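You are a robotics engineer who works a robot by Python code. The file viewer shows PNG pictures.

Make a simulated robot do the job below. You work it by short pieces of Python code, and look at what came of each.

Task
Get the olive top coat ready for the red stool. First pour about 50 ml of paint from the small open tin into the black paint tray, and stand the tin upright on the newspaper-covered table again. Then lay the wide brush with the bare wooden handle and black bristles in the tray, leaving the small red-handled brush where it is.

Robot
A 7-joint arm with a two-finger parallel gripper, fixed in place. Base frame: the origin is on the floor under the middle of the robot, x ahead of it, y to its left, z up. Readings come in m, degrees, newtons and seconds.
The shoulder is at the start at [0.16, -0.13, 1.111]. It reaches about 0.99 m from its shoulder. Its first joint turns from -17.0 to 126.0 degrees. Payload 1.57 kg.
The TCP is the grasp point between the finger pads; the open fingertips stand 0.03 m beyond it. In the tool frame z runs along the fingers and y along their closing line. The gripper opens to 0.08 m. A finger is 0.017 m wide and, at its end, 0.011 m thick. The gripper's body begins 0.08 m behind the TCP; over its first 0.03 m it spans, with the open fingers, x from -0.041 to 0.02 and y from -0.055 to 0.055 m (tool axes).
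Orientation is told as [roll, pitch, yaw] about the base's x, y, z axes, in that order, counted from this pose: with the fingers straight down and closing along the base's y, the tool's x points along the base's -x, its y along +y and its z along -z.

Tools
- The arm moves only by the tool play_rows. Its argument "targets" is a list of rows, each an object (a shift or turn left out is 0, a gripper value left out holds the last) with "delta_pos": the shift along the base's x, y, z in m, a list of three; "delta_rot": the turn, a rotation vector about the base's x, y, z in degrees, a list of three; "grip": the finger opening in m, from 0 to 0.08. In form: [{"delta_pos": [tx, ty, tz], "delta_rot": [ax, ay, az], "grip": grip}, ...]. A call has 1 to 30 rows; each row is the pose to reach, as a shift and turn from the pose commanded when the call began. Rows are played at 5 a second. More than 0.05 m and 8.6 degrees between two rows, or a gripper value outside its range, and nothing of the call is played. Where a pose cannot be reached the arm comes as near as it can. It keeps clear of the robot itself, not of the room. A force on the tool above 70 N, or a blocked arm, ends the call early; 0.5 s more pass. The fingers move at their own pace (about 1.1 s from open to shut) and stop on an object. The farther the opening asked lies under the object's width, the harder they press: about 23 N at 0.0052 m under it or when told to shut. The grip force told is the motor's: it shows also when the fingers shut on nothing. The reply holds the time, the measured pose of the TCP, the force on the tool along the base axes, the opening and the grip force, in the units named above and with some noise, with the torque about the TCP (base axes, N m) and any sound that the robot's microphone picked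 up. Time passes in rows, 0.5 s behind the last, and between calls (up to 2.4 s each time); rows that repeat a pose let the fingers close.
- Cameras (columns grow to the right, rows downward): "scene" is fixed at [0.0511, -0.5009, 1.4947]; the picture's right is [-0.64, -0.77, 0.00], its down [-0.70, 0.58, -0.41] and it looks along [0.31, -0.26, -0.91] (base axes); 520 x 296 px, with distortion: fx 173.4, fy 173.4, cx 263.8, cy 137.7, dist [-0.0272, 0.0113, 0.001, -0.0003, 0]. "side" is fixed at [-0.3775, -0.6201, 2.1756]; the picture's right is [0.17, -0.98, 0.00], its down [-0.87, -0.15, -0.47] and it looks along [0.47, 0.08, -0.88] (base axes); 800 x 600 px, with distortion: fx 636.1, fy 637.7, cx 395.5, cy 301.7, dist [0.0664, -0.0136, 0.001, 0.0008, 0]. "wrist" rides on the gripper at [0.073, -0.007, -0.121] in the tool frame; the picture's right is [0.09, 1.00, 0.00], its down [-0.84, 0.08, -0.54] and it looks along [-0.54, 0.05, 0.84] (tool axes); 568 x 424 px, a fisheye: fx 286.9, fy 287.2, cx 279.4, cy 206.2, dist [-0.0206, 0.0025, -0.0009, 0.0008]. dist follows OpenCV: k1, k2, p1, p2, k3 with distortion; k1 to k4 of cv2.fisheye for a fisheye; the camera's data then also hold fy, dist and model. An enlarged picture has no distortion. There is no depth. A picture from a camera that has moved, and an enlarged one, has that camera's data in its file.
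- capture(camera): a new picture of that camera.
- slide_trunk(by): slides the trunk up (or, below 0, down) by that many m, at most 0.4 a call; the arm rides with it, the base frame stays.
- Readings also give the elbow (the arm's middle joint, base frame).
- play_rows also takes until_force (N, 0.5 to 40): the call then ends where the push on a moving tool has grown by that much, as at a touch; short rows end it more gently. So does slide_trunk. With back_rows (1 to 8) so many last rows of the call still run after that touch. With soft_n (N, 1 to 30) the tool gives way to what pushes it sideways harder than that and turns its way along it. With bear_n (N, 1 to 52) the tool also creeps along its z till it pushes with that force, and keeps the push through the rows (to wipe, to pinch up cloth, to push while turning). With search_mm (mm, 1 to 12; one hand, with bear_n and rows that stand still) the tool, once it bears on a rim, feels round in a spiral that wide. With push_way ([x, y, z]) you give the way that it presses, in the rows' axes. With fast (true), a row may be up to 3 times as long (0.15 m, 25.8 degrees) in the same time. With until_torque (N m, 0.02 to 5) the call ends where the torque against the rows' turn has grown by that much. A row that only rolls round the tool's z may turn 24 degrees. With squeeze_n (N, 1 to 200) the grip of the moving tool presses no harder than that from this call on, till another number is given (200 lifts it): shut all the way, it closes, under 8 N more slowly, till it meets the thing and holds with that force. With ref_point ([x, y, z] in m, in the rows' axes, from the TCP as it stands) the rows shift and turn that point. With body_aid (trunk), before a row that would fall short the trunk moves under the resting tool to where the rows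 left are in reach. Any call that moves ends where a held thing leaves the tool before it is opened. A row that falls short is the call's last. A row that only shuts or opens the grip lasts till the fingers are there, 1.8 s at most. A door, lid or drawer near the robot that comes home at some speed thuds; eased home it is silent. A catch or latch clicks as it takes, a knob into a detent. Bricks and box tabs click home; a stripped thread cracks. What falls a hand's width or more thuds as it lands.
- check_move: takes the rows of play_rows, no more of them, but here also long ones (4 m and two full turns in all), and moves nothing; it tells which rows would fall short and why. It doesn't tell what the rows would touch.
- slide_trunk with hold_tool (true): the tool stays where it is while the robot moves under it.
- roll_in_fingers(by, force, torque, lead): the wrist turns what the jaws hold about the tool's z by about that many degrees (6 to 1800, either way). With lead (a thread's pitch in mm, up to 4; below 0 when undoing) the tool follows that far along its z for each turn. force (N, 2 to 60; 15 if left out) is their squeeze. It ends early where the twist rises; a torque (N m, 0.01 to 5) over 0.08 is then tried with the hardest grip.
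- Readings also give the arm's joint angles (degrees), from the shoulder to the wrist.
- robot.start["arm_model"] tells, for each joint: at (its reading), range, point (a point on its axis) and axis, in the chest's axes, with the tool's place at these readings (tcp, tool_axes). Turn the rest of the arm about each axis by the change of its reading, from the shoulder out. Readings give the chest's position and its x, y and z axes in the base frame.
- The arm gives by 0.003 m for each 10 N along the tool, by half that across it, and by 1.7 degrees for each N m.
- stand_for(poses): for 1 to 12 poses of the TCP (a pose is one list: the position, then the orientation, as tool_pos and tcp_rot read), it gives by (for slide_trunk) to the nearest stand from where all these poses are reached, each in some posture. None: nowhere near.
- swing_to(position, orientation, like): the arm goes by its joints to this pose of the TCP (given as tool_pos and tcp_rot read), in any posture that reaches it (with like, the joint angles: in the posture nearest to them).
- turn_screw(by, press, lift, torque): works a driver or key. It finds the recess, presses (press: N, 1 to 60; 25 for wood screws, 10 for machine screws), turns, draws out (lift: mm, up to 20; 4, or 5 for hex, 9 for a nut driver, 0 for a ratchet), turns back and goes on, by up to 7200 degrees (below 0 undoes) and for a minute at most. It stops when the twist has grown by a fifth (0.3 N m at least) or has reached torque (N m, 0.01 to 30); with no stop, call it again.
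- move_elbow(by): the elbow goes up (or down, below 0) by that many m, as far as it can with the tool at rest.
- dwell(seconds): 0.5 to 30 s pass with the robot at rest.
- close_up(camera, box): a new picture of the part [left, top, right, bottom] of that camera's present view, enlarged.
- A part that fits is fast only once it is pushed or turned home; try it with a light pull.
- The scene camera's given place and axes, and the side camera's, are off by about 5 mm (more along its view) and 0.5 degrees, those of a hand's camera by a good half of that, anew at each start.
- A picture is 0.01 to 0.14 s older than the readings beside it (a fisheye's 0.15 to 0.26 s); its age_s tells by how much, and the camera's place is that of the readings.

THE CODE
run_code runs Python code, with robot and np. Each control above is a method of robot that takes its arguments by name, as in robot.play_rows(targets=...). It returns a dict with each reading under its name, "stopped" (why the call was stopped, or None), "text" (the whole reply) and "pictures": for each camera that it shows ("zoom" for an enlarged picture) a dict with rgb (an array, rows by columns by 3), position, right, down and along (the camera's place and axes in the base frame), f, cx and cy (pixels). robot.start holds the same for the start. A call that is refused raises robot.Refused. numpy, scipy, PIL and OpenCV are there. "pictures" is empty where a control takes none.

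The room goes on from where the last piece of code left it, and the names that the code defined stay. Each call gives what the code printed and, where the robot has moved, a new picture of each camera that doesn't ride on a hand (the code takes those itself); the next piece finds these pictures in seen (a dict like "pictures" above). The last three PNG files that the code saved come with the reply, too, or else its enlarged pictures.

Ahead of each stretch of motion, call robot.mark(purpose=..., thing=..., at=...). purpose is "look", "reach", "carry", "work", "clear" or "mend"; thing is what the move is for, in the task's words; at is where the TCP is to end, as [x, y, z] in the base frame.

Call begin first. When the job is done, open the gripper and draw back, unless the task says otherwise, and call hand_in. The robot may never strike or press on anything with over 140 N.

Request:
begin()

```text
The code runs in /workdir/runs/start0.
time: 0.0
tool_pos: [0.7088, -0.0344, 1.1249]
tcp_rot: [0.0, 0.0, 0.0]
wrist_force: [0.2, 0.8, 0.0]
moment: [0.0, 0.01, -0.01]
width: 0.08
grip_force: 0.0
joint angles: [-12.6, 26.3, -4.0, 87.1, 1.9, 66.7, 8.2]
elbow: [0.3695, -0.0869, 1.4534]
trunk travel left (down, up): [-0.686, 0.104]
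chest position: [0.1598, 0.0017, 1.1105]
chest axes: [[1.0, 0.0, -0.0006], [0.0, 1.0, -0.0003], [0.0006, 0.0003, 1.0]]
at 0 s; pictures: scene, side
```

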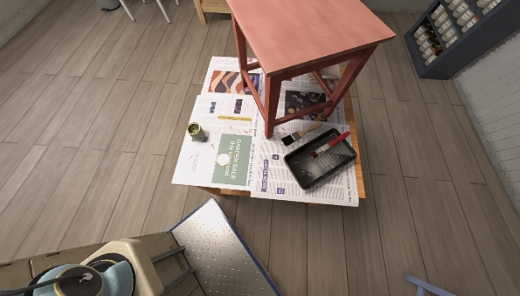

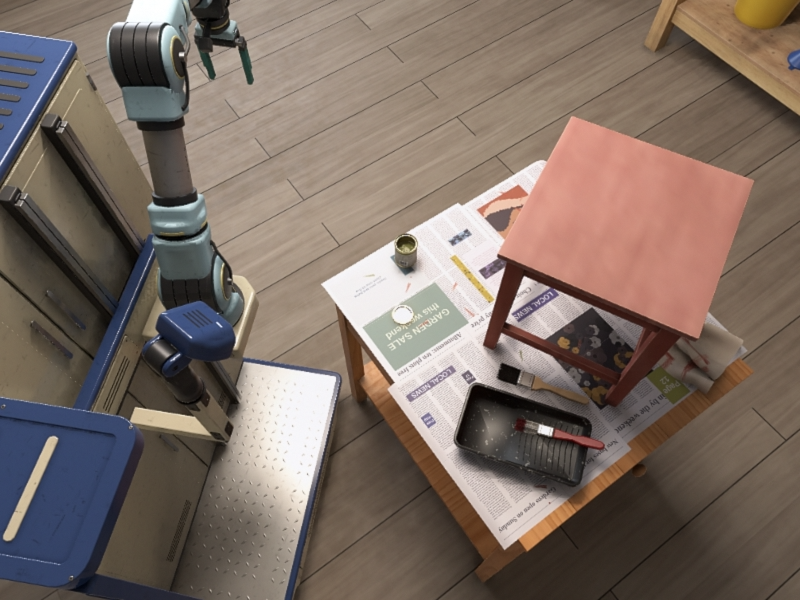

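```python
import json, cv2
from PIL import Image
print(robot.start.keys())
print(robot.start['arm_model'])
for k,p in robot.start['pictures'].items():
    print(k,{a:b for a,b in p.items() if a!='rgb'})
r1=robot.close_up(camera='side',box=[430,340,630,500])
r2=robot.close_up(camera='side',box=[350,210,480,340])
r3=robot.close_up(camera='scene',box=[260,110,380,200])
print(r1['text'])
```

```text
dict_keys(['stopped', 'text', 'time', 'tool_pos', 'tcp_rot', 'wrist_force', 'moment', 'width', 'grip_force', 'joint angles', 'elbow', 'trunk travel left (down, up)', 'chest position', 'chest axes', 'pictures', 'arm_model'])
{'at': [-12.63, 26.3, -4.05, 87.08, 1.93, 66.68, 8.24], 'range': [[-15.0, 124.0], [-18.0, 155.0], [-147.0, 147.0], [2.0, 147.0], [-164.0, 164.0], [-115.0, 115.0], [-172.0, 172.0]], 'point': [[-0.0006, -0.1303, -0.0996], [-0.0006, -0.1303, 0.0004], [0.0516, -0.1186, 0.1088], [0.208, -0.0865, 0.3444], [0.327, -0.0679, 0.3351], [0.5478, -0.036, 0.2391], [0.5479, -0.036, 0.1691]], 'axis': [[0.0006, 0.0003, -1.0], [-0.2186, 0.9758, 0.0002], [0.4319, 0.0966, 0.8967], [-0.1563, 0.9872, -0.0311], [0.9092, 0.1315, -0.3951], [-0.1432, 0.9897, -0.0002], [0.0007, -0.0001, -1.0]], 'slides': [False, False, False, False, False, False, False], 'tcp': [0.548, -0.036, 0.0141], 'tool_axes': [[-1.0, 0.0002, -0.0007], [0.0002, 1.0, -0.0001], [0.0007, -0.0001, -1.0]]}
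scene {'position': array([ 0.0511, -0.5009,  1.4947]), 'right': array([-0.6388, -0.7693,  0.    ]), 'down': array([-0.7025,  0.5834, -0.4075]), 'along': array([ 0.3135, -0.2604, -0.9132]), 'f': 173.4, 'cx': 263.8, 'cy': 137.7, 'fy': 173.4, 'dist': array([-0.0272,  0.0113,  0.001 , -0.0003,  0.    ]), 'model': 'radial', 'age_s': 0.019}
wrist {'position': array([ 0.6363, -0.042 ,  1.2447]), 'right': array([-0.0916,  0.9958, -0.0013]), 'down': array([0.8378, 0.0778, 0.5404]), 'along': array([ 0.5383,  0.0484, -0.8414]), 'f': 286.9, 'cx': 279.4, 'cy': 206.2, 'fy': 287.2, 'dist': array([-0.0206,  0.0025, -0.0009,  0.0008]), 'model': 'fisheye', 'age_s': 0.22}
side {'position': array([-0.3775, -0.6201,  2.1756]), 'right': array([ 0.1743, -0.9847,  0.    ]), 'down': array([-0.8677, -0.1536, -0.4728]), 'along': array([ 0.4655,  0.0824, -0.8812]), 'f': 636.1, 'cx': 395.5, 'cy': 301.7, 'fy': 637.7, 'dist': array([ 0.0664, -0.0136,  0.001 ,  0.0008,  0.    ]), 'model': 'radial', 'age_s': 0.017}
3.79 times; it has an f, cx and cy of its own
at 0 s; pictures: 002_zoom.png, 003_zoom.png, 004_zoom.png
```

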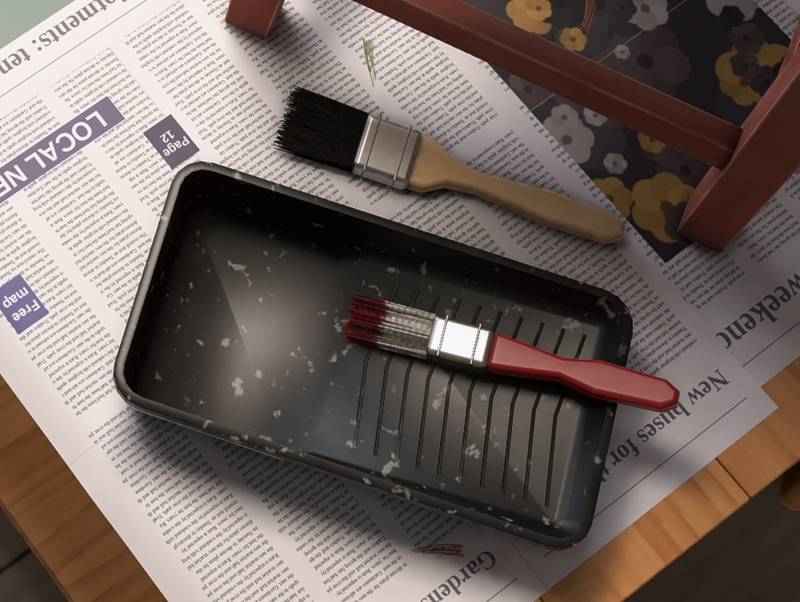

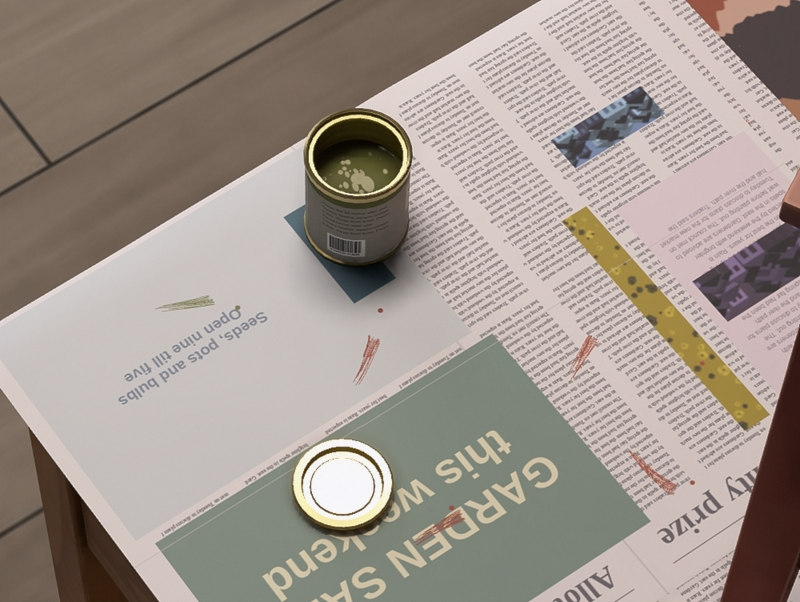

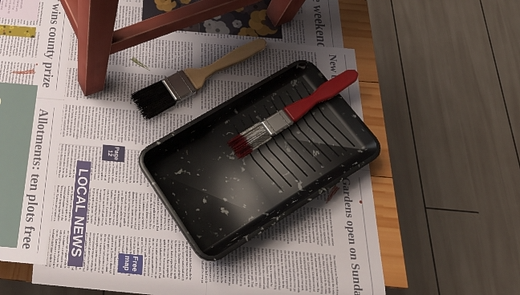

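```python
def Z(r): return r['pictures']['zoom']
zs_tray,zs_tin,zc_tray=Z(r1),Z(r2),Z(r3)
def ray(p,u,v):
    fy=p.get('fy',p['f'])
    K=np.array([[p['f'],0,p['cx']],[0,fy,p['cy']],[0,0,1.]])
    pt=np.array([[[u,v]]],float)
    d=p.get('dist',None)
    if d is None: x,y=(u-p['cx'])/p['f'],(v-p['cy'])/fy
    elif p.get('model')=='fisheye': x,y=cv2.fisheye.undistortPoints(pt,K,np.array(d,float).reshape(4,1))[0,0]
    else: x,y=cv2.undistortPoints(pt,K,np.array(d,float))[0,0]
    w=np.array(p['right'])*x+np.array(p['down'])*y+np.array(p['along'])
    return np.array(p['position']),w/np.linalg.norm(w)
def proj(p,P):
    P=np.atleast_2d(P)-np.array(p['position'])
    c=np.stack([P@np.array(p['right']),P@np.array(p['down']),P@np.array(p['along'])],1)
    fy=p.get('fy',p['f'])
    K=np.array([[p['f'],0,p['cx']],[0,fy,p['cy']],[0,0,1.]])
    d=p.get('dist',None)
    if d is None: return np.stack([c[:,0]/c[:,2]*p['f']+p['cx'],c[:,1]/c[:,2]*fy+p['cy']],1)
    if p.get('model')=='fisheye': return cv2.fisheye.projectPoints(c.reshape(-1,1,3),np.zeros(3),np.zeros(3),K,np.array(d,float).reshape(4,1))[0].reshape(-1,2)
    return cv2.projectPoints(c,np.zeros(3),np.zeros(3),K,np.array(d,float))[0].reshape(-1,2)
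def tri(*obs):
    A=np.zeros((3,3));b=np.zeros(3);R=[]
    for p,u,v in obs:
        o,d=ray(p,u,v);M=np.eye(3)-np.outer(d,d);A+=M;b+=M@o;R.append((o,M))
    X=np.linalg.solve(A,b)
    return X.round(4),[round(float(np.linalg.norm(M@(X-o))),4) for o,M in R]
def onz(p,u,v,z):
    o,d=ray(p,u,v);return o+d*(z-o[2])/d[2]
for z in (zs_tray,zs_tin,zc_tray): print({a:b for a,b in z.items() if a!='rgb'},z['rgb'].shape)
zc_tin=Z(robot.close_up(camera='scene',box=[160,112,246,170]))
zs_tin2=Z(robot.close_up(camera='side',box=[375,225,440,280]))
zc_tin2=Z(robot.close_up(camera='scene',box=[176,118,220,146]))
```

```text
{'position': array([-0.3775, -0.6201,  2.1756]), 'right': array([ 0.1743, -0.9847,  0.    ]), 'down': array([-0.8677, -0.1536, -0.4728]), 'along': array([ 0.4655,  0.0824, -0.8812]), 'f': 2413.2, 'cx': -105.4, 'cy': -143.4, 'age_s': 0.017} (602, 800, 3)
{'position': array([-0.3775, -0.6201,  2.1756]), 'right': array([ 0.1743, -0.9847,  0.    ]), 'down': array([-0.8677, -0.1536, -0.4728]), 'along': array([ 0.4655,  0.0824, -0.8812]), 'f': 2954.1, 'cx': 309.4, 'cy': 424.3, 'age_s': 0.017} (602, 800, 3)
{'position': array([ 0.0511, -0.5009,  1.4947]), 'right': array([-0.6388, -0.7693,  0.    ]), 'down': array([-0.7025,  0.5834, -0.4075]), 'along': array([ 0.3135, -0.2604, -0.9132]), 'f': 562.5, 'cx': 75.3, 'cy': 91.1, 'age_s': 0.019} (295, 520, 3)
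at 0 s; pictures: 005_zoom.png, 006_zoom.png, 007_zoom.png
```

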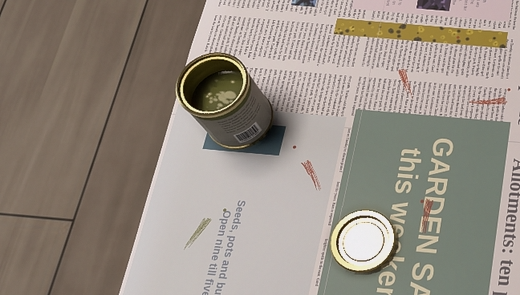

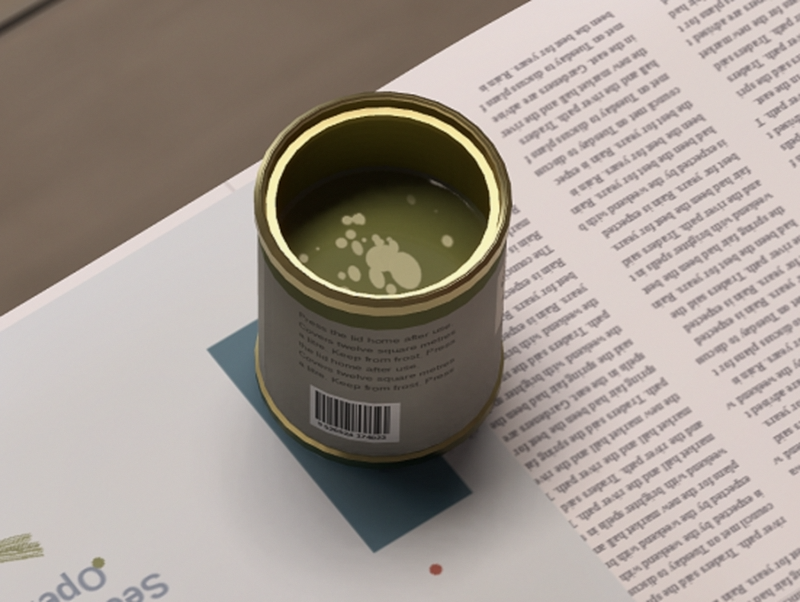

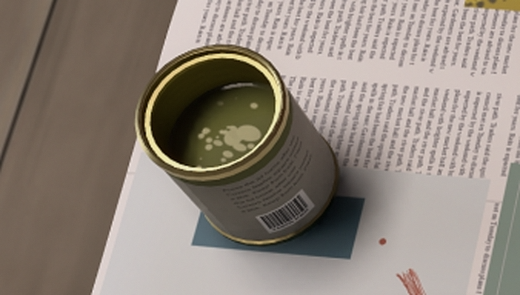

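```python
print('red dot',tri((zs_tin2,435.5,569.5),(zc_tin2,382.5,241.5)))
print('blue corner',tri((zs_tin2,374,552),(zc_tin2,351,259)),tri((zs_tin2,207,349),(zc_tin2,192,245)),tri((zs_tin2,472,491),(zc_tin2,364,198)))
print('tin top',tri((zs_tin2,383,200),(zc_tin2,212,108)))
print('lid',tri((zs_tin,343,484),(zc_tin,364,240)))
print('green corner',tri((zs_tin,496,335),(zc_tin,356,110)))
print('red handle end',tri((zs_tray,679,398),(zc_tray,357,75)))
print('red ferrule',tri((zs_tray,460,343),(zc_tray,278,122)))
print('red tip',tri((zs_tray,348,318),(zc_tray,233,149)))
print('wide handle end',tri((zs_tray,624,230),(zc_tray,267,44)))
print('wide ferrule',tri((zs_tray,388,150),(zc_tray,180,85)))
print('wide tip',tri((zs_tray,284,118),(zc_tray,138,106)))
print('page12',tri((zs_tray,170,141),(zc_tray,113,154)))
print('freemap',tri((zs_tray,21,305),(zc_tray,131,264)))
print('tray c1',tri((zs_tray,186,168),(zc_tray,141,153)))
print('tray c2',tri((zs_tray,121,392),(zc_tray,208,258)))
print('tray c3',tri((zs_tray,580,541),(zc_tray,379,151)))
print('tray c4',tri((zs_tray,626,303),(zc_tray,303,62)))
S=robot.start['pictures']['side'];C=robot.start['pictures']['scene']
print('stool top',tri((S,498,253),(C,267,72)),tri((S,699,337),(C,396,36)))
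Image.fromarray(robot.start['pictures']['wrist']['rgb']).save('w0.png')
zs_st=Z(robot.close_up(camera='side',box=[440,100,800,420]))
zc_st=Z(robot.close_up(camera='scene',box=[160,0,420,210]))
```

```text
red dot (array([ 0.4924, -0.5083,  0.684 ]), [0.0001, 0.0001])
blue corner (array([ 0.4986, -0.4917,  0.6767]), [0.0002, 0.0002]) (array([ 0.6183, -0.4274,  0.5697]), [0.0015, 0.0015]) (array([ 0.517 , -0.5137,  0.6842]), [0.0007, 0.0007])
tin top (array([ 0.5356, -0.4855,  0.7847]), [0.0033, 0.0033])
lid (array([ 0.348 , -0.5085,  0.7366]), [0.002, 0.002])
green corner (array([ 0.4792, -0.5778,  0.6986]), [0.0002, 0.0002])
red handle end (array([ 0.0636, -0.987 ,  0.8367]), [0.0033, 0.0033])
red ferrule (array([ 0.0842, -0.8697,  0.8134]), [0.0008, 0.0008])
red tip (array([ 0.097 , -0.8085,  0.7884]), [0.0, 0.0])
wide handle end (array([ 0.1797, -0.9672,  0.7816]), [0.0037, 0.0037])
wide ferrule (array([ 0.2111, -0.8247,  0.7777]), [0.0006, 0.0006])
wide tip (array([ 0.2269, -0.7612,  0.7665]), [0.0005, 0.0005])
page12 (array([ 0.1997, -0.6914,  0.7603]), [0.002, 0.002])
freemap (array([ 0.0766, -0.614 ,  0.7664]), [0.0032, 0.0032])
tray c1 (array([ 0.1645, -0.7025,  0.8156]), [0.0016, 0.0016])
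tray c2 (array([ 0.0218, -0.6797,  0.8118]), [0.0015, 0.0015])
tray c3 (array([-0.0212, -0.9391,  0.8175]), [0.0044, 0.0044])
tray c4 (array([ 0.1229, -0.9621,  0.8143]), [0.0027, 0.0027])
stool top (array([ 0.2709, -0.6941,  1.1993]), [0.0016, 0.0016]) (array([ 0.159 , -1.0382,  1.1979]), [0.0025, 0.0025])
at 0 s; pictures: w0.png
```

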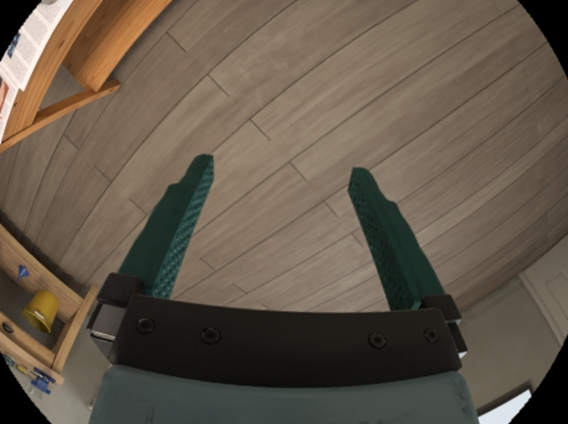

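```python
from scipy.spatial.transform import Rotation as Rot
from scipy.optimize import least_squares
def tiles(cam,x0,y0,x1,y1,w,h):
    out=[]
    for y in np.arange(y0,y1,h*0.9):
        for x in np.arange(x0,x1,w*0.9):
            out.append(Z(robot.close_up(camera=cam,box=[int(x),int(y),int(x+w),int(y+h)])))
    return out
TS=tiles('side',315,160,640,520,160,120)
TC=tiles('scene',165,50,360,205,88,50)
print(len(TS),len(TC))
def rect(ts,z,x0=-0.2,x1=0.8,y0=-1.3,y1=-0.25,res=0.001):
    xs=np.arange(x1,x0,-res);ys=np.arange(y1,y0,-res)
    X,Y=np.meshgrid(xs,ys,indexing='ij');P=np.stack([X.ravel(),Y.ravel(),np.full(X.size,z)],1)
    out=np.zeros(X.shape+(3,),np.uint8)
    for p in ts:
        uv=proj(p,P).reshape(X.shape+(2,)).astype(np.float32)
        front=((P-p['position'])@p['along']).reshape(X.shape)>0.01
        h,w=p['rgb'].shape[:2]
        m=(uv[...,0]>1)&(uv[...,0]<w-2)&(uv[...,1]>1)&(uv[...,1]<h-2)&front
        im=cv2.remap(p['rgb'],uv[...,0],uv[...,1],cv2.INTER_LINEAR)
        out[m]=im[m]
    return out
RS=rect(TS,0.76);RC=rect(TC,0.76)
Image.fromarray(RS).save('rs.png');Image.fromarray(RC).save('rc.png')
Image.fromarray(zs_st['rgb']).save('st.png')
```

```text
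Traceback (most recent call last):
  File "code4", line 10, in <module>
    TS=tiles('side',315,160,640,520,160,120)
  File "code4", line 8, in tiles
    out.append(Z(robot.close_up(camera=cam,box=[int(x),int(y),int(x+w),int(y+h)])))
                 ~~~~~~~~~~~~~~^^^^^^^^^^^^^^^^^^^^^^^^^^^^^^^^^^^^^^^^^^^^^^^^^^
Refused: 604 is not a number from 0 to 600
at 0 s; pictures: 016_zoom.png, 017_zoom.png, 018_zoom.png
```

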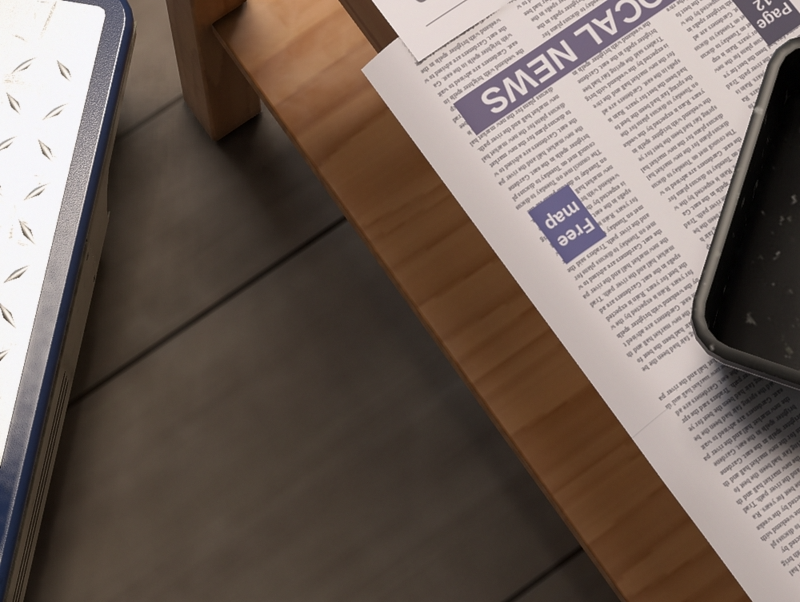

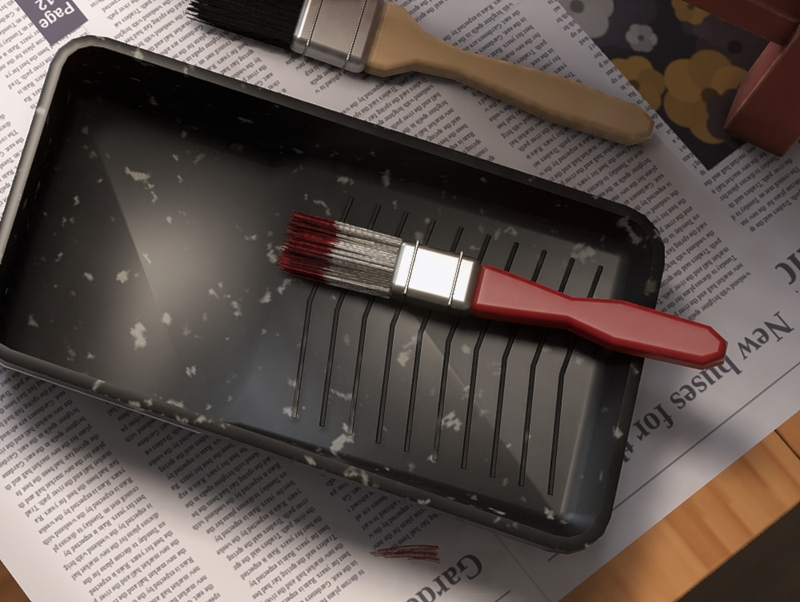

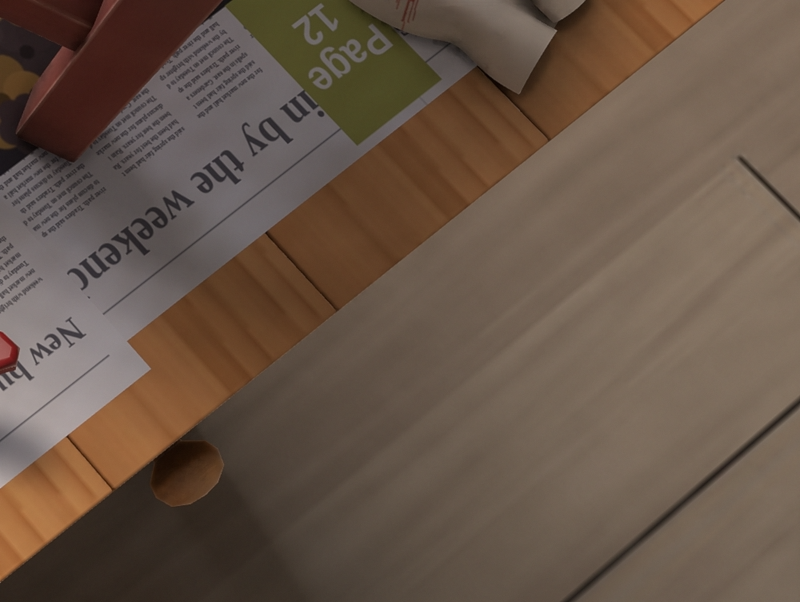

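```python
TS=tiles('side',315,150,640,520,160,120)
TC=tiles('scene',165,50,360,205,88,50)
print(len(TS),len(TC))
def rect(ts,z,x0=-0.2,x1=0.8,y0=-1.3,y1=-0.25,res=0.001):
    xs=np.arange(x1,x0,-res);ys=np.arange(y1,y0,-res)
    X,Y=np.meshgrid(xs,ys,indexing='ij');P=np.stack([X.ravel(),Y.ravel(),np.full(X.size,z)],1)
    out=np.zeros(X.shape+(3,),np.uint8)
    for p in ts:
        uv=proj(p,P).reshape(X.shape+(2,)).astype(np.float32)
        front=((P-p['position'])@p['along']).reshape(X.shape)>0.01
        h,w=p['rgb'].shape[:2]
        m=(uv[...,0]>1)&(uv[...,0]<w-2)&(uv[...,1]>1)&(uv[...,1]<h-2)&front
        im=cv2.remap(p['rgb'],uv[...,0],uv[...,1],cv2.INTER_LINEAR)
        out[m]=im[m]
    return out
RS=rect(TS,0.76);RC=rect(TC,0.76)
Image.fromarray(RS).save('rs.png');Image.fromarray(RC).save('rc.png')
Image.fromarray(zs_st['rgb']).save('st.png')
```

```text
12 12
at 0 s; pictures: rs.png, rc.png, st.png
```

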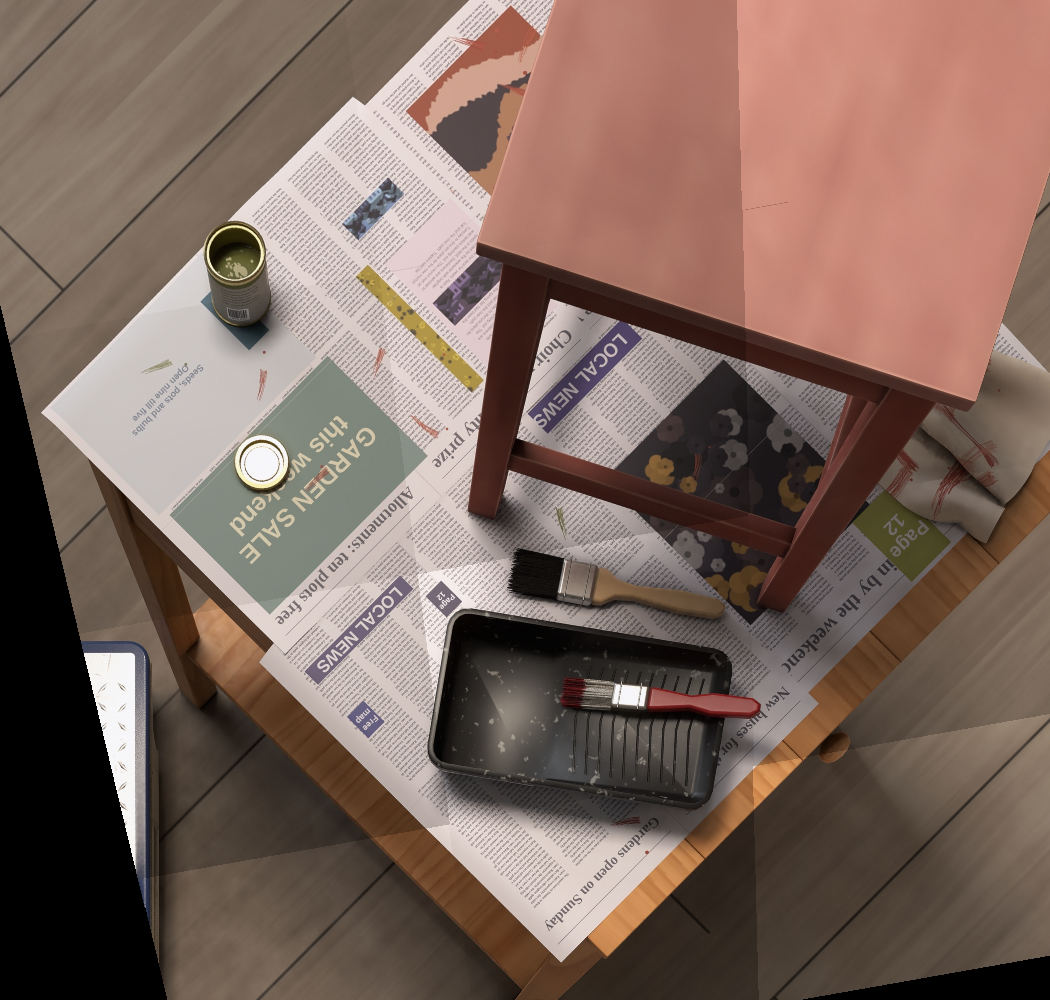

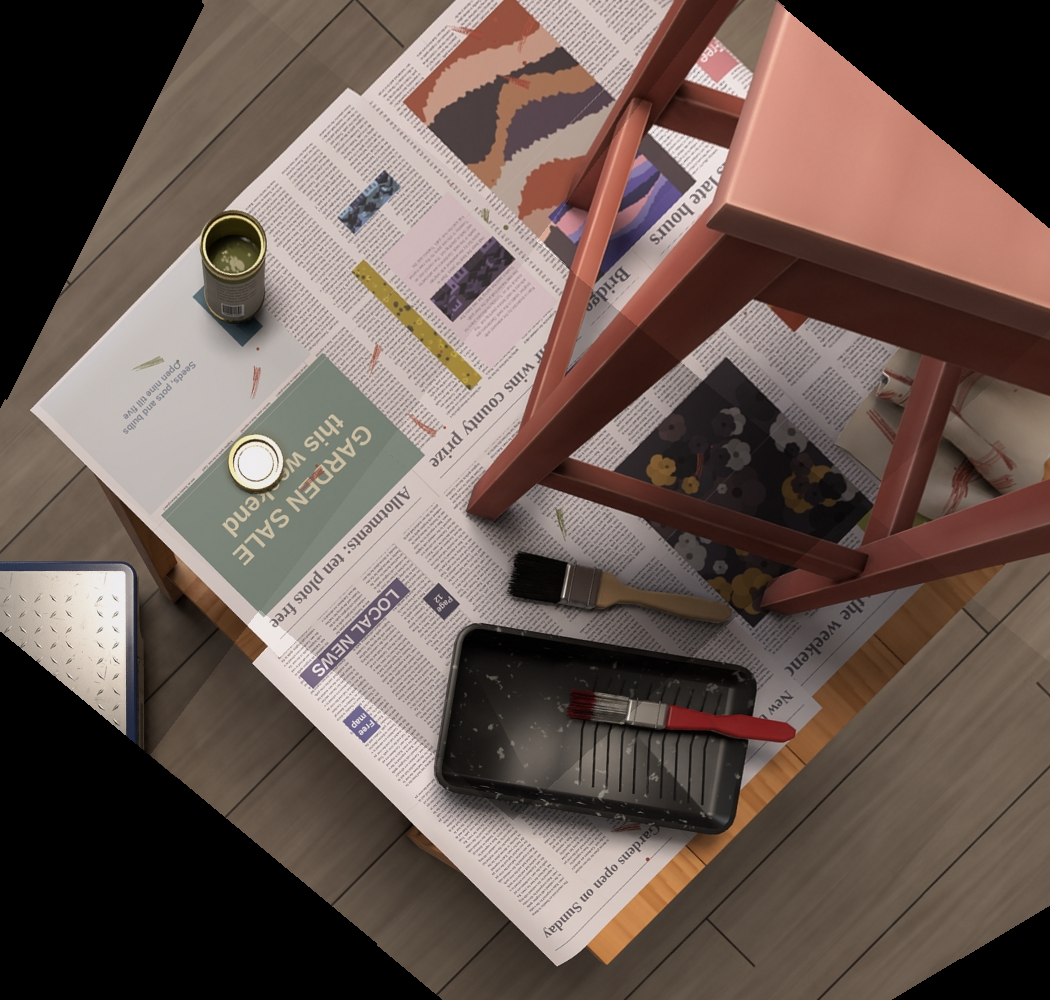

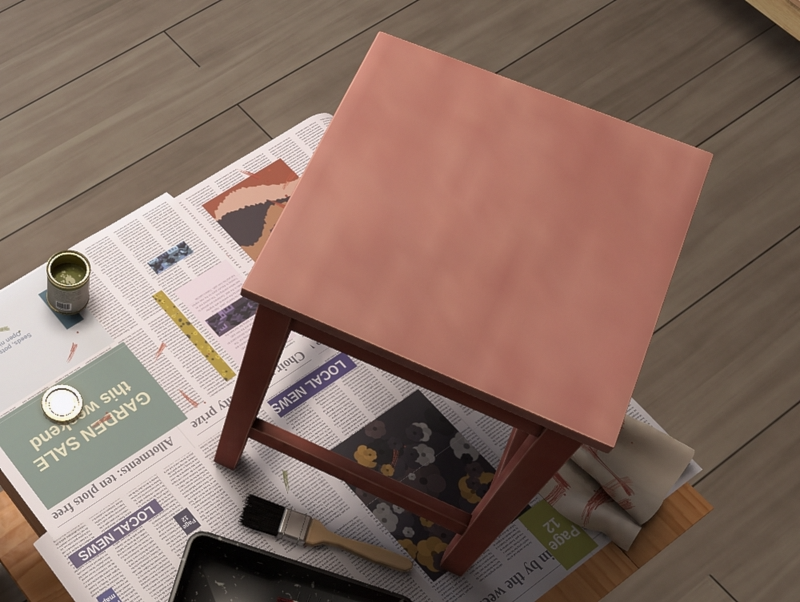

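```python
def gray(a): 
    g=cv2.cvtColor(a,cv2.COLOR_RGB2GRAY).astype(np.float32); return cv2.GaussianBlur(g,(0,0),0.8)
def ncc(A,B,step=25,h=18,s=16,thr=0.85):
    a,b=gray(A),gray(B);out=[]
    for i in range(h+s,A.shape[0]-h-s,step):
        for j in range(h+s,A.shape[1]-h-s,step):
            t=a[i-h:i+h+1,j-h:j+h+1];w=b[i-h-s:i+h+s+1,j-h-s:j+h+s+1]
            if t.min()<1 or w.min()<1 or t.std()<3: continue
            r=cv2.matchTemplate(w,t,cv2.TM_CCOEFF_NORMED);_,m,_,l=cv2.minMaxLoc(r)
            x,y=l
            if m<thr or x in(0,2*s) or y in(0,2*s): continue
            r2=r.copy();r2[max(0,y-3):y+4,max(0,x-3):x+4]=-1
            if r2.max()>m-0.06: continue
            dx=0.5*(r[y,x-1]-r[y,x+1])/(r[y,x-1]-2*m+r[y,x+1]);dy=0.5*(r[y-1,x]-r[y+1,x])/(r[y-1,x]-2*m+r[y+1,x])
            out.append((i,j,i+y-s+dy,j+x-s+dx,m))
    return np.array(out)
M=ncc(RS,RC,thr=0.8)
H,inl=cv2.findHomography(M[:,:2],M[:,2:4],cv2.RANSAC,0.8);M=M[inl.ravel()>0];print(len(M))
def px2w(ij,z,x1=0.8,y1=-0.25,res=0.001): return np.stack([x1-ij[:,0]*res,y1-ij[:,1]*res,np.full(len(ij),z)],1)
PS=px2w(M[:,:2],0.76);PC=px2w(M[:,2:4],0.76)
TSf=tiles('side',0,0,560,420,250,188); TCf=tiles('scene',0,0,380,220,135,77)
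FS=rect(TSf,0,-0.6,2.2,-2.0,0.8,0.003);FC=rect(TCf,0,-0.6,2.2,-2.0,0.8,0.003);FW=rect([robot.start['pictures']['wrist']],0,-0.6,2.2,-2.0,0.8,0.003)
Image.fromarray(FS).save('fs.png');Image.fromarray(FC).save('fc.png');Image.fromarray(FW).save('fw.png')
```

```text
222
at 0 s; pictures: fs.png, fc.png, fw.png
```

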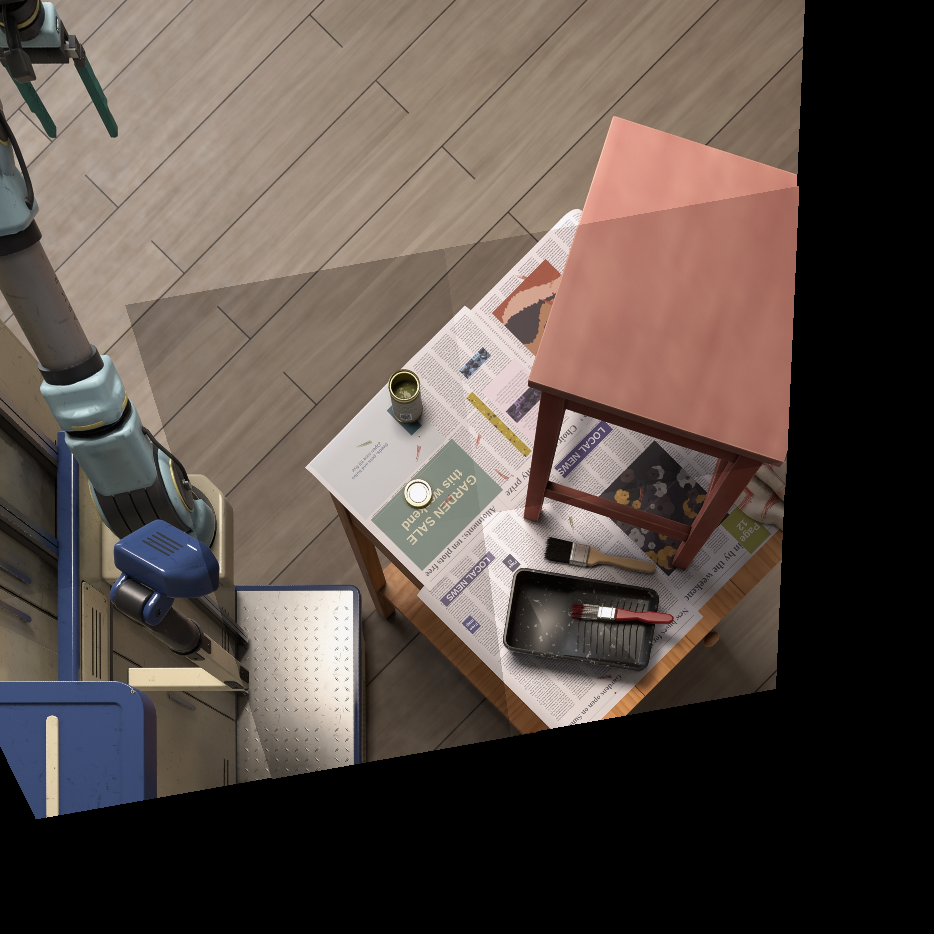

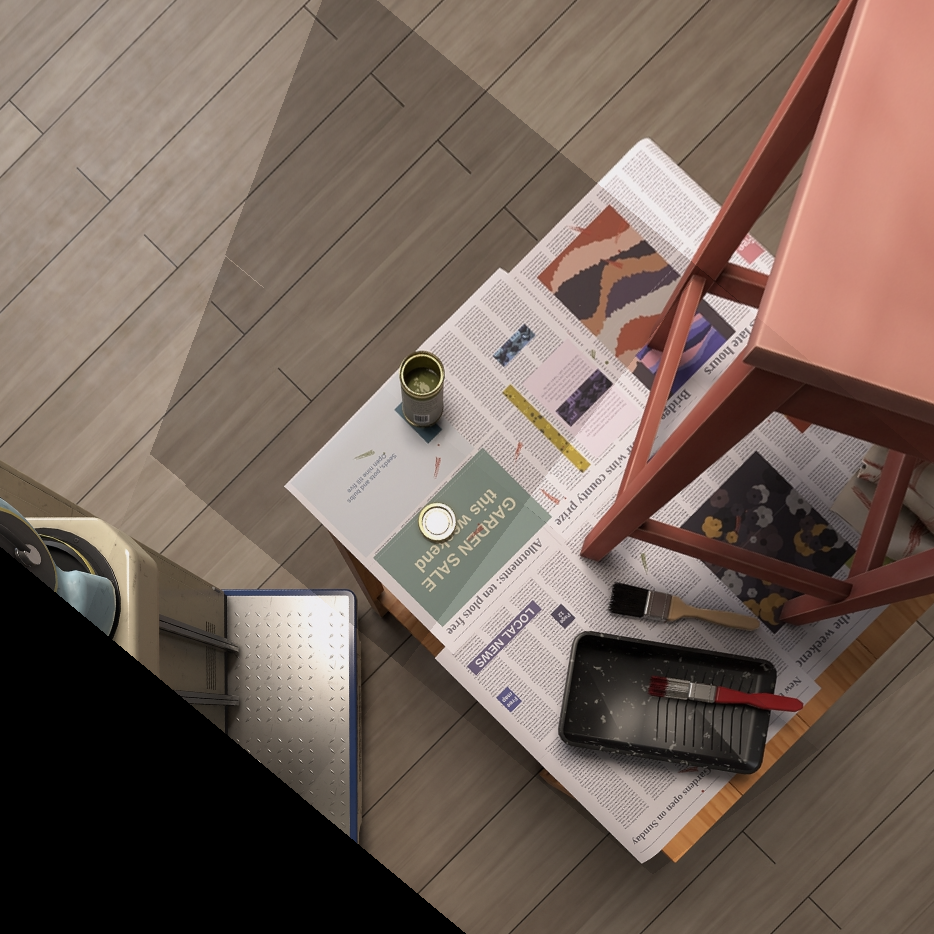

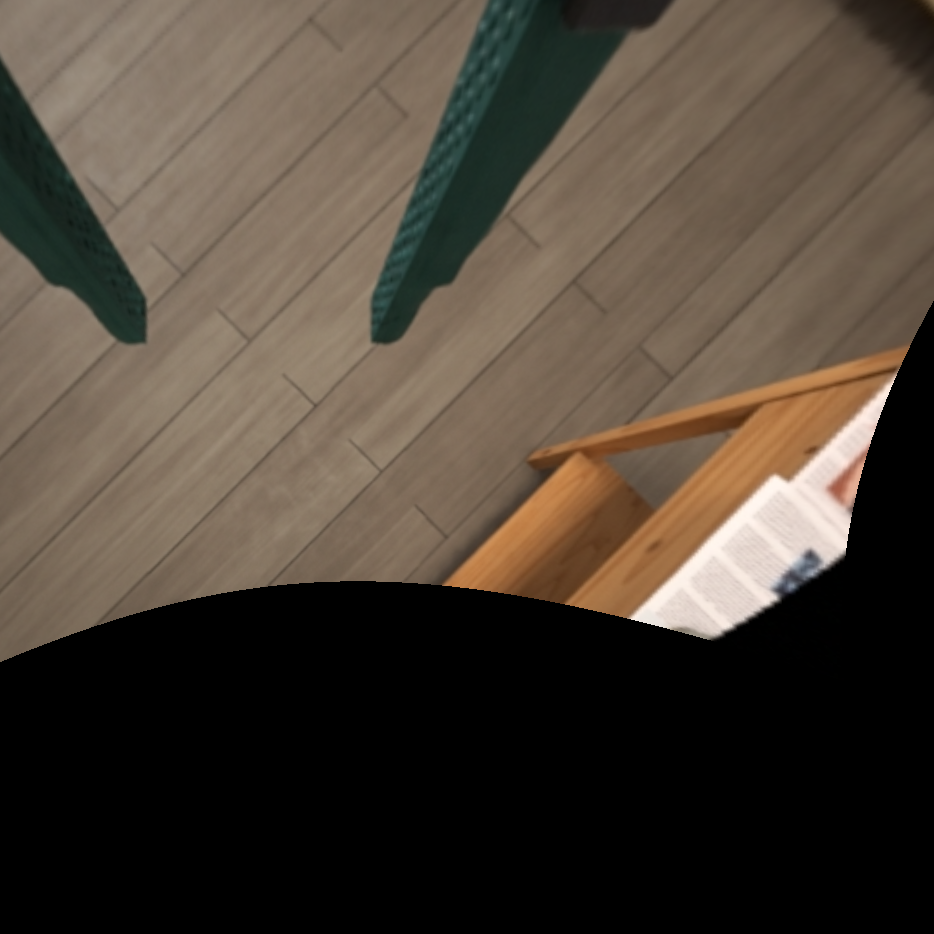

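```python
W0=robot.start['pictures']['wrist']
zw=[Z(robot.close_up(camera='wrist',box=b)) for b in ([0,0,120,90],[0,50,120,140])]
RW=rect(zw,0.76)
Image.fromarray(RW[:400,:700]).save('rw.png')
zwf=[Z(robot.close_up(camera='wrist',box=b)) for b in ([100,0,300,150],[250,0,450,150],[100,130,300,280],[250,130,450,280],[200,200,360,320])]
FW=rect(zwf,0,-0.6,2.2,-2.0,0.8,0.003)
Image.fromarray(FW[:600]).save('fw.png')
zs_hand=Z(robot.close_up(camera='side',box=[160,0,290,98]))
Image.fromarray(zs_hand['rgb']).save('hand.png')
tcp=np.array(robot.start['tool_pos'])
print(proj(zs_hand,[tcp+[0,0.045,-0.03],tcp+[0,-0.045,-0.03]]))
def hp(a):
    g=gray(a);return g-cv2.GaussianBlur(g,(0,0),6)
def match1(a,b,i,j,h=14,s=14):
    t=a[i-h:i+h+1,j-h:j+h+1];w=b[i-h-s:i+h+s+1,j-h-s:j+h+s+1]
    r=cv2.matchTemplate(w,t,cv2.TM_CCOEFF_NORMED);_,m,_,(x,y)=cv2.minMaxLoc(r)
    if x in(0,2*s) or y in(0,2*s): return None
    dx=0.5*(r[y,x-1]-r[y,x+1])/(r[y,x-1]-2*m+r[y,x+1]);dy=0.5*(r[y-1,x]-r[y+1,x])/(r[y-1,x]-2*m+r[y+1,x])
    return (i+y-s+dy,j+x-s+dx,m)
fp=[(342,47),(376,81),(408,113),(443,146),(474,178),(509,212),(218,307),(250,338),(284,372),(316,404),(151,241),(183,272)]
a,b,c=hp(FS),hp(FC),hp(FW);FM=[]
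for j,i in fp:
    m1,m2=match1(a,b,i,j),match1(a,c,i,j);print((i,j),np.round(m1,2) if m1 else None,np.round(m2,2) if m2 else None);FM.append(((i,j),m1,m2))
```

```text
[[315.56071715 463.60574042]
 [543.81252424 493.23350192]]
(47, 342) [ 39.35 336.62   0.97] [ 49.02 341.06   0.99]
(81, 376) [ 73.81 370.95   0.99] [ 83.06 375.09   0.99]
(113, 408) [106.04 403.12   0.98] [114.95 407.03   0.99]
(146, 443) [139.87 438.67   0.97] [1.5831e+02 4.4008e+02 3.8000e-01]
(178, 474) [172.48 469.6    0.95] [1.7981e+02 4.7427e+02 2.4000e-01]
(212, 509) [207.09 505.15   0.99] None
(307, 218) [313.16 222.83   0.72] [307.91 217.03   0.93]
(338, 250) [333.69 244.17   0.96] [338.7  248.69   0.97]
(372, 284) [368.26 278.69   0.98] [373.05 282.87   0.99]
(404, 316) [400.4  311.13   0.97] [404.68 314.57   0.95]
(241, 151) [235.09 143.87   0.99] [241.71 150.26   0.98]
(272, 183) [266.62 176.1    0.95] [272.69 181.87   0.97]
at 0 s; pictures: rw.png, fw.png, hand.png
```

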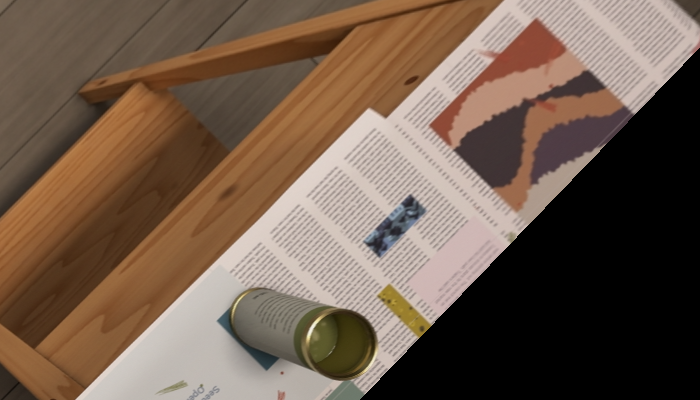

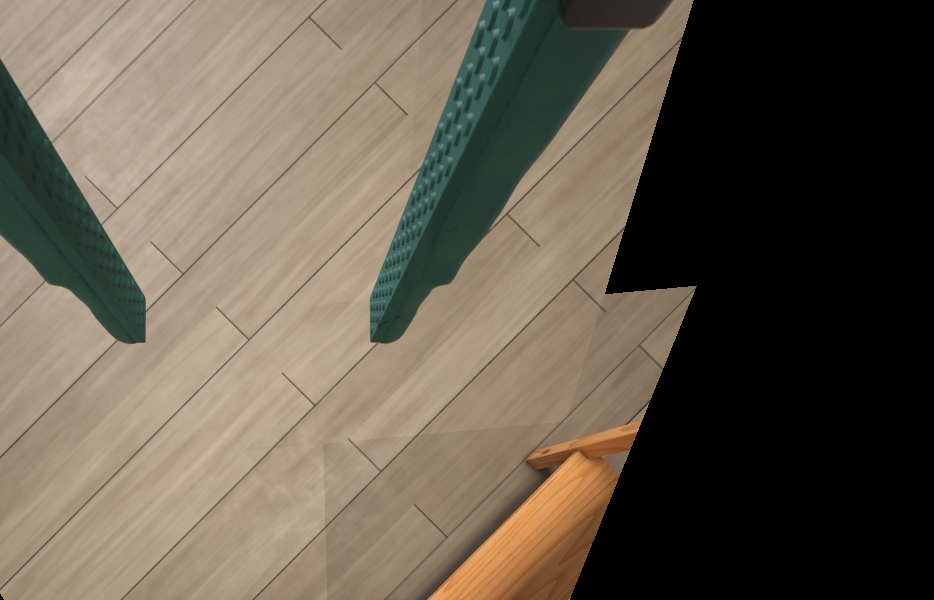

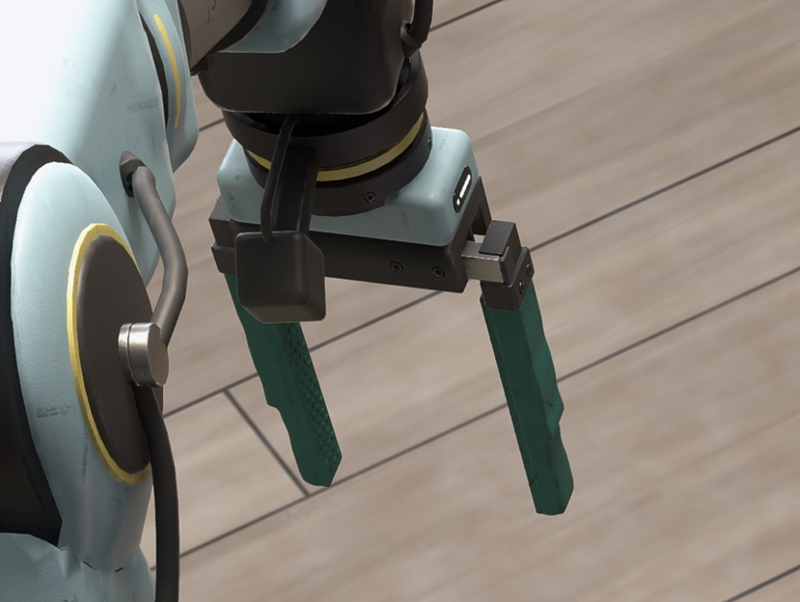

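```python
RS2=rect(TS,0.78);RW2=rect(zw,0.78)
MW=ncc(RS2,RW2,step=14,h=14,s=12,thr=0.75)
H,inl=cv2.findHomography(MW[:,:2],MW[:,2:4],cv2.RANSAC,0.7);MW=MW[inl.ravel()>0];print(len(MW))
cams={'S':S,'C':C,'W':W0}
def dirs(k,P): 
    d=P-cams[k]['position'];return d/np.linalg.norm(d,axis=1,keepdims=True)
pairs=[('S',dirs('S',PS),'C',dirs('C',PC),'t',0.0007),('S',dirs('S',px2w(MW[:,:2],.78)),'W',dirs('W',px2w(MW[:,2:4],.78)),'t',0.0007)]
f1=np.array([[*p,*m1[:2]] for p,m1,m2 in FM if m1 and m1[2]>.9]);f2=np.array([[*p,*m2[:2]] for p,m1,m2 in FM if m2 and m2[2]>.9])
fw=lambda ij:px2w(ij,0,2.2,0.8,0.003)
pairs+=[('S',dirs('S',fw(f1[:,:2])),'C',dirs('C',fw(f1[:,2:])),'f',0.001),('S',dirs('S',fw(f2[:,:2])),'W',dirs('W',fw(f2[:,2:])),'f',0.001)]
def unpack(x): return {k:(x[6*i:6*i+3],Rot.from_rotvec(x[6*i+3:6*i+6])) for i,k in enumerate('SCW')}
def res(x):
    U=unpack(x);r=[]
    for k1,d1,k2,d2,pl,sg in pairs:
        z=x[18] if pl=='t' else 0;Q=[]
        for k,d in((k1,d1),(k2,d2)):
            o=cams[k]['position']+U[k][0];dd=U[k][1].apply(d);Q.append(o+dd*((z-o[2])/dd[:,2:3]))
        r.append(((Q[0]-Q[1])[:,:2]/sg).ravel())
    for i,k in enumerate('SCW'):
        s=0.55 if k=='W' else 1
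        r.append(x[6*i:6*i+3]/(0.004*s));r.append(x[6*i+3:6*i+6]/np.radians(0.35*s))
    return np.concatenate(r)
x0=np.zeros(19);x0[18]=0.78
sol=least_squares(res,x0,x_scale=0.01);cov=np.linalg.inv(sol.jac.T@sol.jac)
print('zt',sol.x[18],np.sqrt(cov[18,18]),'rms',np.sqrt(np.mean(sol.fun**2)))
U=unpack(sol.x)
for k in U: print(k,U[k][0].round(4),np.degrees(U[k][1].as_rotvec()).round(2))
ZT=sol.x[18]
def cal(p,k):
    q=dict(p);q['position']=np.array(p['position'])+U[k][0]
    for a in('right','down','along'): q[a]=U[k][1].apply(np.array(p[a]))
    return q
print(proj(cal(zs_hand,'S'),[tcp+[0,0.045,-0.03],tcp+[0,-0.045,-0.03]]))
zw_tin=Z(robot.close_up(camera='wrist',box=[10,0,90,40]))
Image.fromarray(zw[0]['rgb']).resize((1136,848),Image.LANCZOS).save('zw0.png')
```

```text
118
zt 0.7802933452669842 0.0011567561769874148 rms 0.3271199400737081
S [0.0009 0.002  0.0021] [ 0.1   0.08 -0.04]
C [ 0.0026 -0.0011 -0.0035] [-0.18  0.33 -0.1 ]
W [-0.001  -0.0003  0.0006] [ 0.07 -0.08  0.03]
[[324.9250813  467.58052821]
 [552.99470264 496.7425058 ]]
at 0 s; pictures: zw0.png
```

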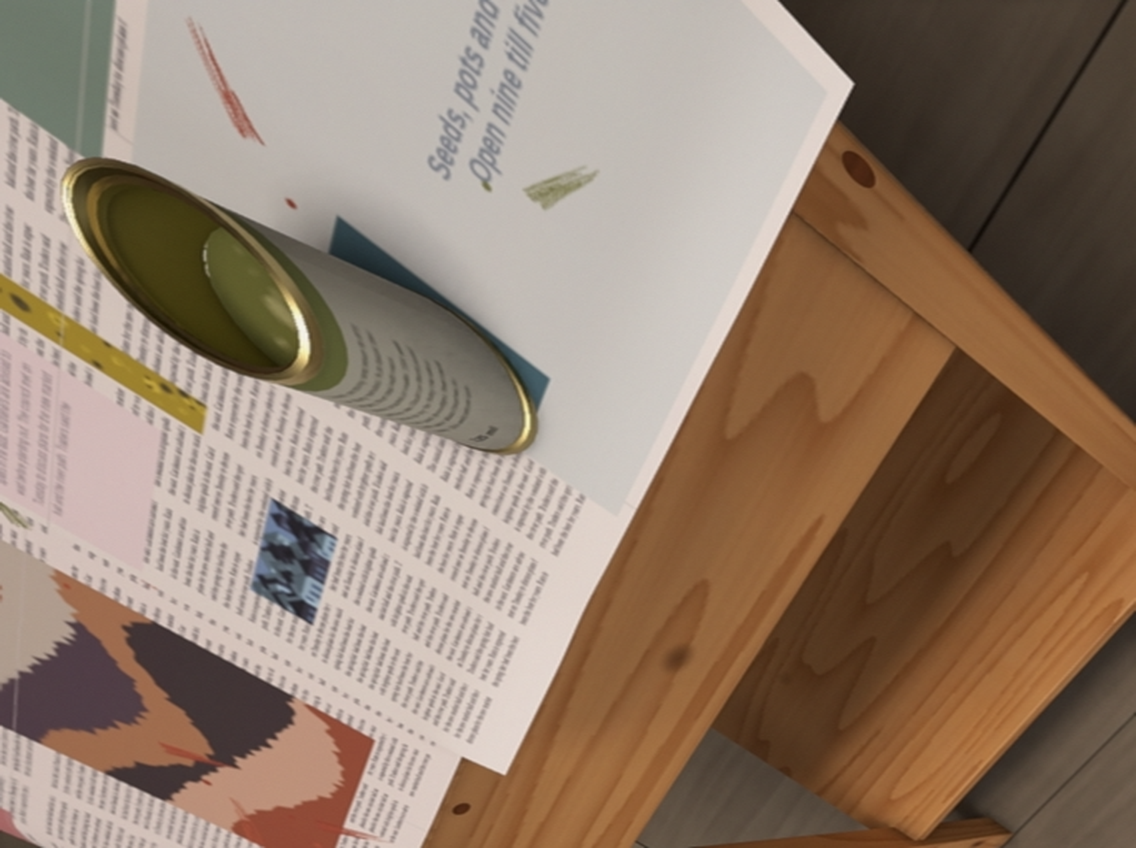

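```python
cS=cal(zs_tin2,'S');cC=cal(zc_tin2,'C');cW=cal(zw[0],'W')
def circ(c,r,n=90,R=np.eye(3)):
    t=np.linspace(0,2*np.pi,n,endpoint=False);return np.array(c)+(R@np.stack([r*np.cos(t),r*np.sin(t),0*t])).T
h2=lambda L:[((u+.5)/2-.5,(v+.5)/2-.5) for u,v in L]
top=[(cS,[(383,91),(255,198),(511,200),(300,117),(470,119)]),(cC,[(230,45),(135,122),(291,95),(160,69),(275,62)]),(cW,h2([(62,195),(95,157),(160,173),(120,290),(200,355)]))]
bot=[(cS,[(378,463),(320,453),(440,451),(275,417),(487,413)]),(cC,[(262,246),(225,236),(305,232),(330,205)]),(cW,h2([(537,425),(510,454),(515,365),(470,318)]))]
def rs(x):
    r=[]
    for L,z in((top,x[3]),(bot,ZT+0.001)):
        for p,pts in L:
            for u,v in pts: r.append(np.linalg.norm(onz(p,u,v,z)[:2]-x[:2])-x[2])
    return np.array(r)
s=least_squares(rs,[0.49,-0.49,0.03,0.86]);print(s.x,(s.fun*1000).round(1))
TX,TY,TR,TZ=s.x
def overlay(p,curves,name,sc=1,rad=1):
    im=cv2.resize(p['rgb'],None,fx=sc,fy=sc,interpolation=cv2.INTER_CUBIC).copy()
    for P,col in curves:
        for u,v in proj(p,P):
            if abs(u)<5000 and abs(v)<5000: cv2.circle(im,(int(round(((u+.5)*sc-.5)*16)),int(round(((v+.5)*sc-.5)*16))),16*rad,col,-1,cv2.LINE_AA,4)
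    Image.fromarray(im).save(name)
cur=[(circ([TX,TY,TZ],TR,40),(255,0,0)),(circ([TX,TY,ZT+.001],TR,40),(255,0,0)),(circ([TX,TY,TZ-0.025],TR-0.002,40),(0,255,255)),(circ([TX,TY,TZ-0.001],TR-0.0055,40),(0,0,255))]
overlay(cS,cur,'a.png',1.5);overlay(cC,cur,'b.png',2.3);overlay(cW,cur,'c.png',2)
```

```text
[ 0.48233979 -0.48313809  0.02979136  0.85506874] [  2.7  -7.8   6.2  -2.6   6.3   5.7  -3.9   5.6   1.8   7.   -5.    0.5
   6.6 -18.8 -22.5  -6.3  -8.8  -1.2  -9.7   3.7  -9.3  -8.1  -6.4  -2.2
  17.5  -0.1  24.8  23.9]
at 0 s; pictures: a.png, b.png, c.png
```

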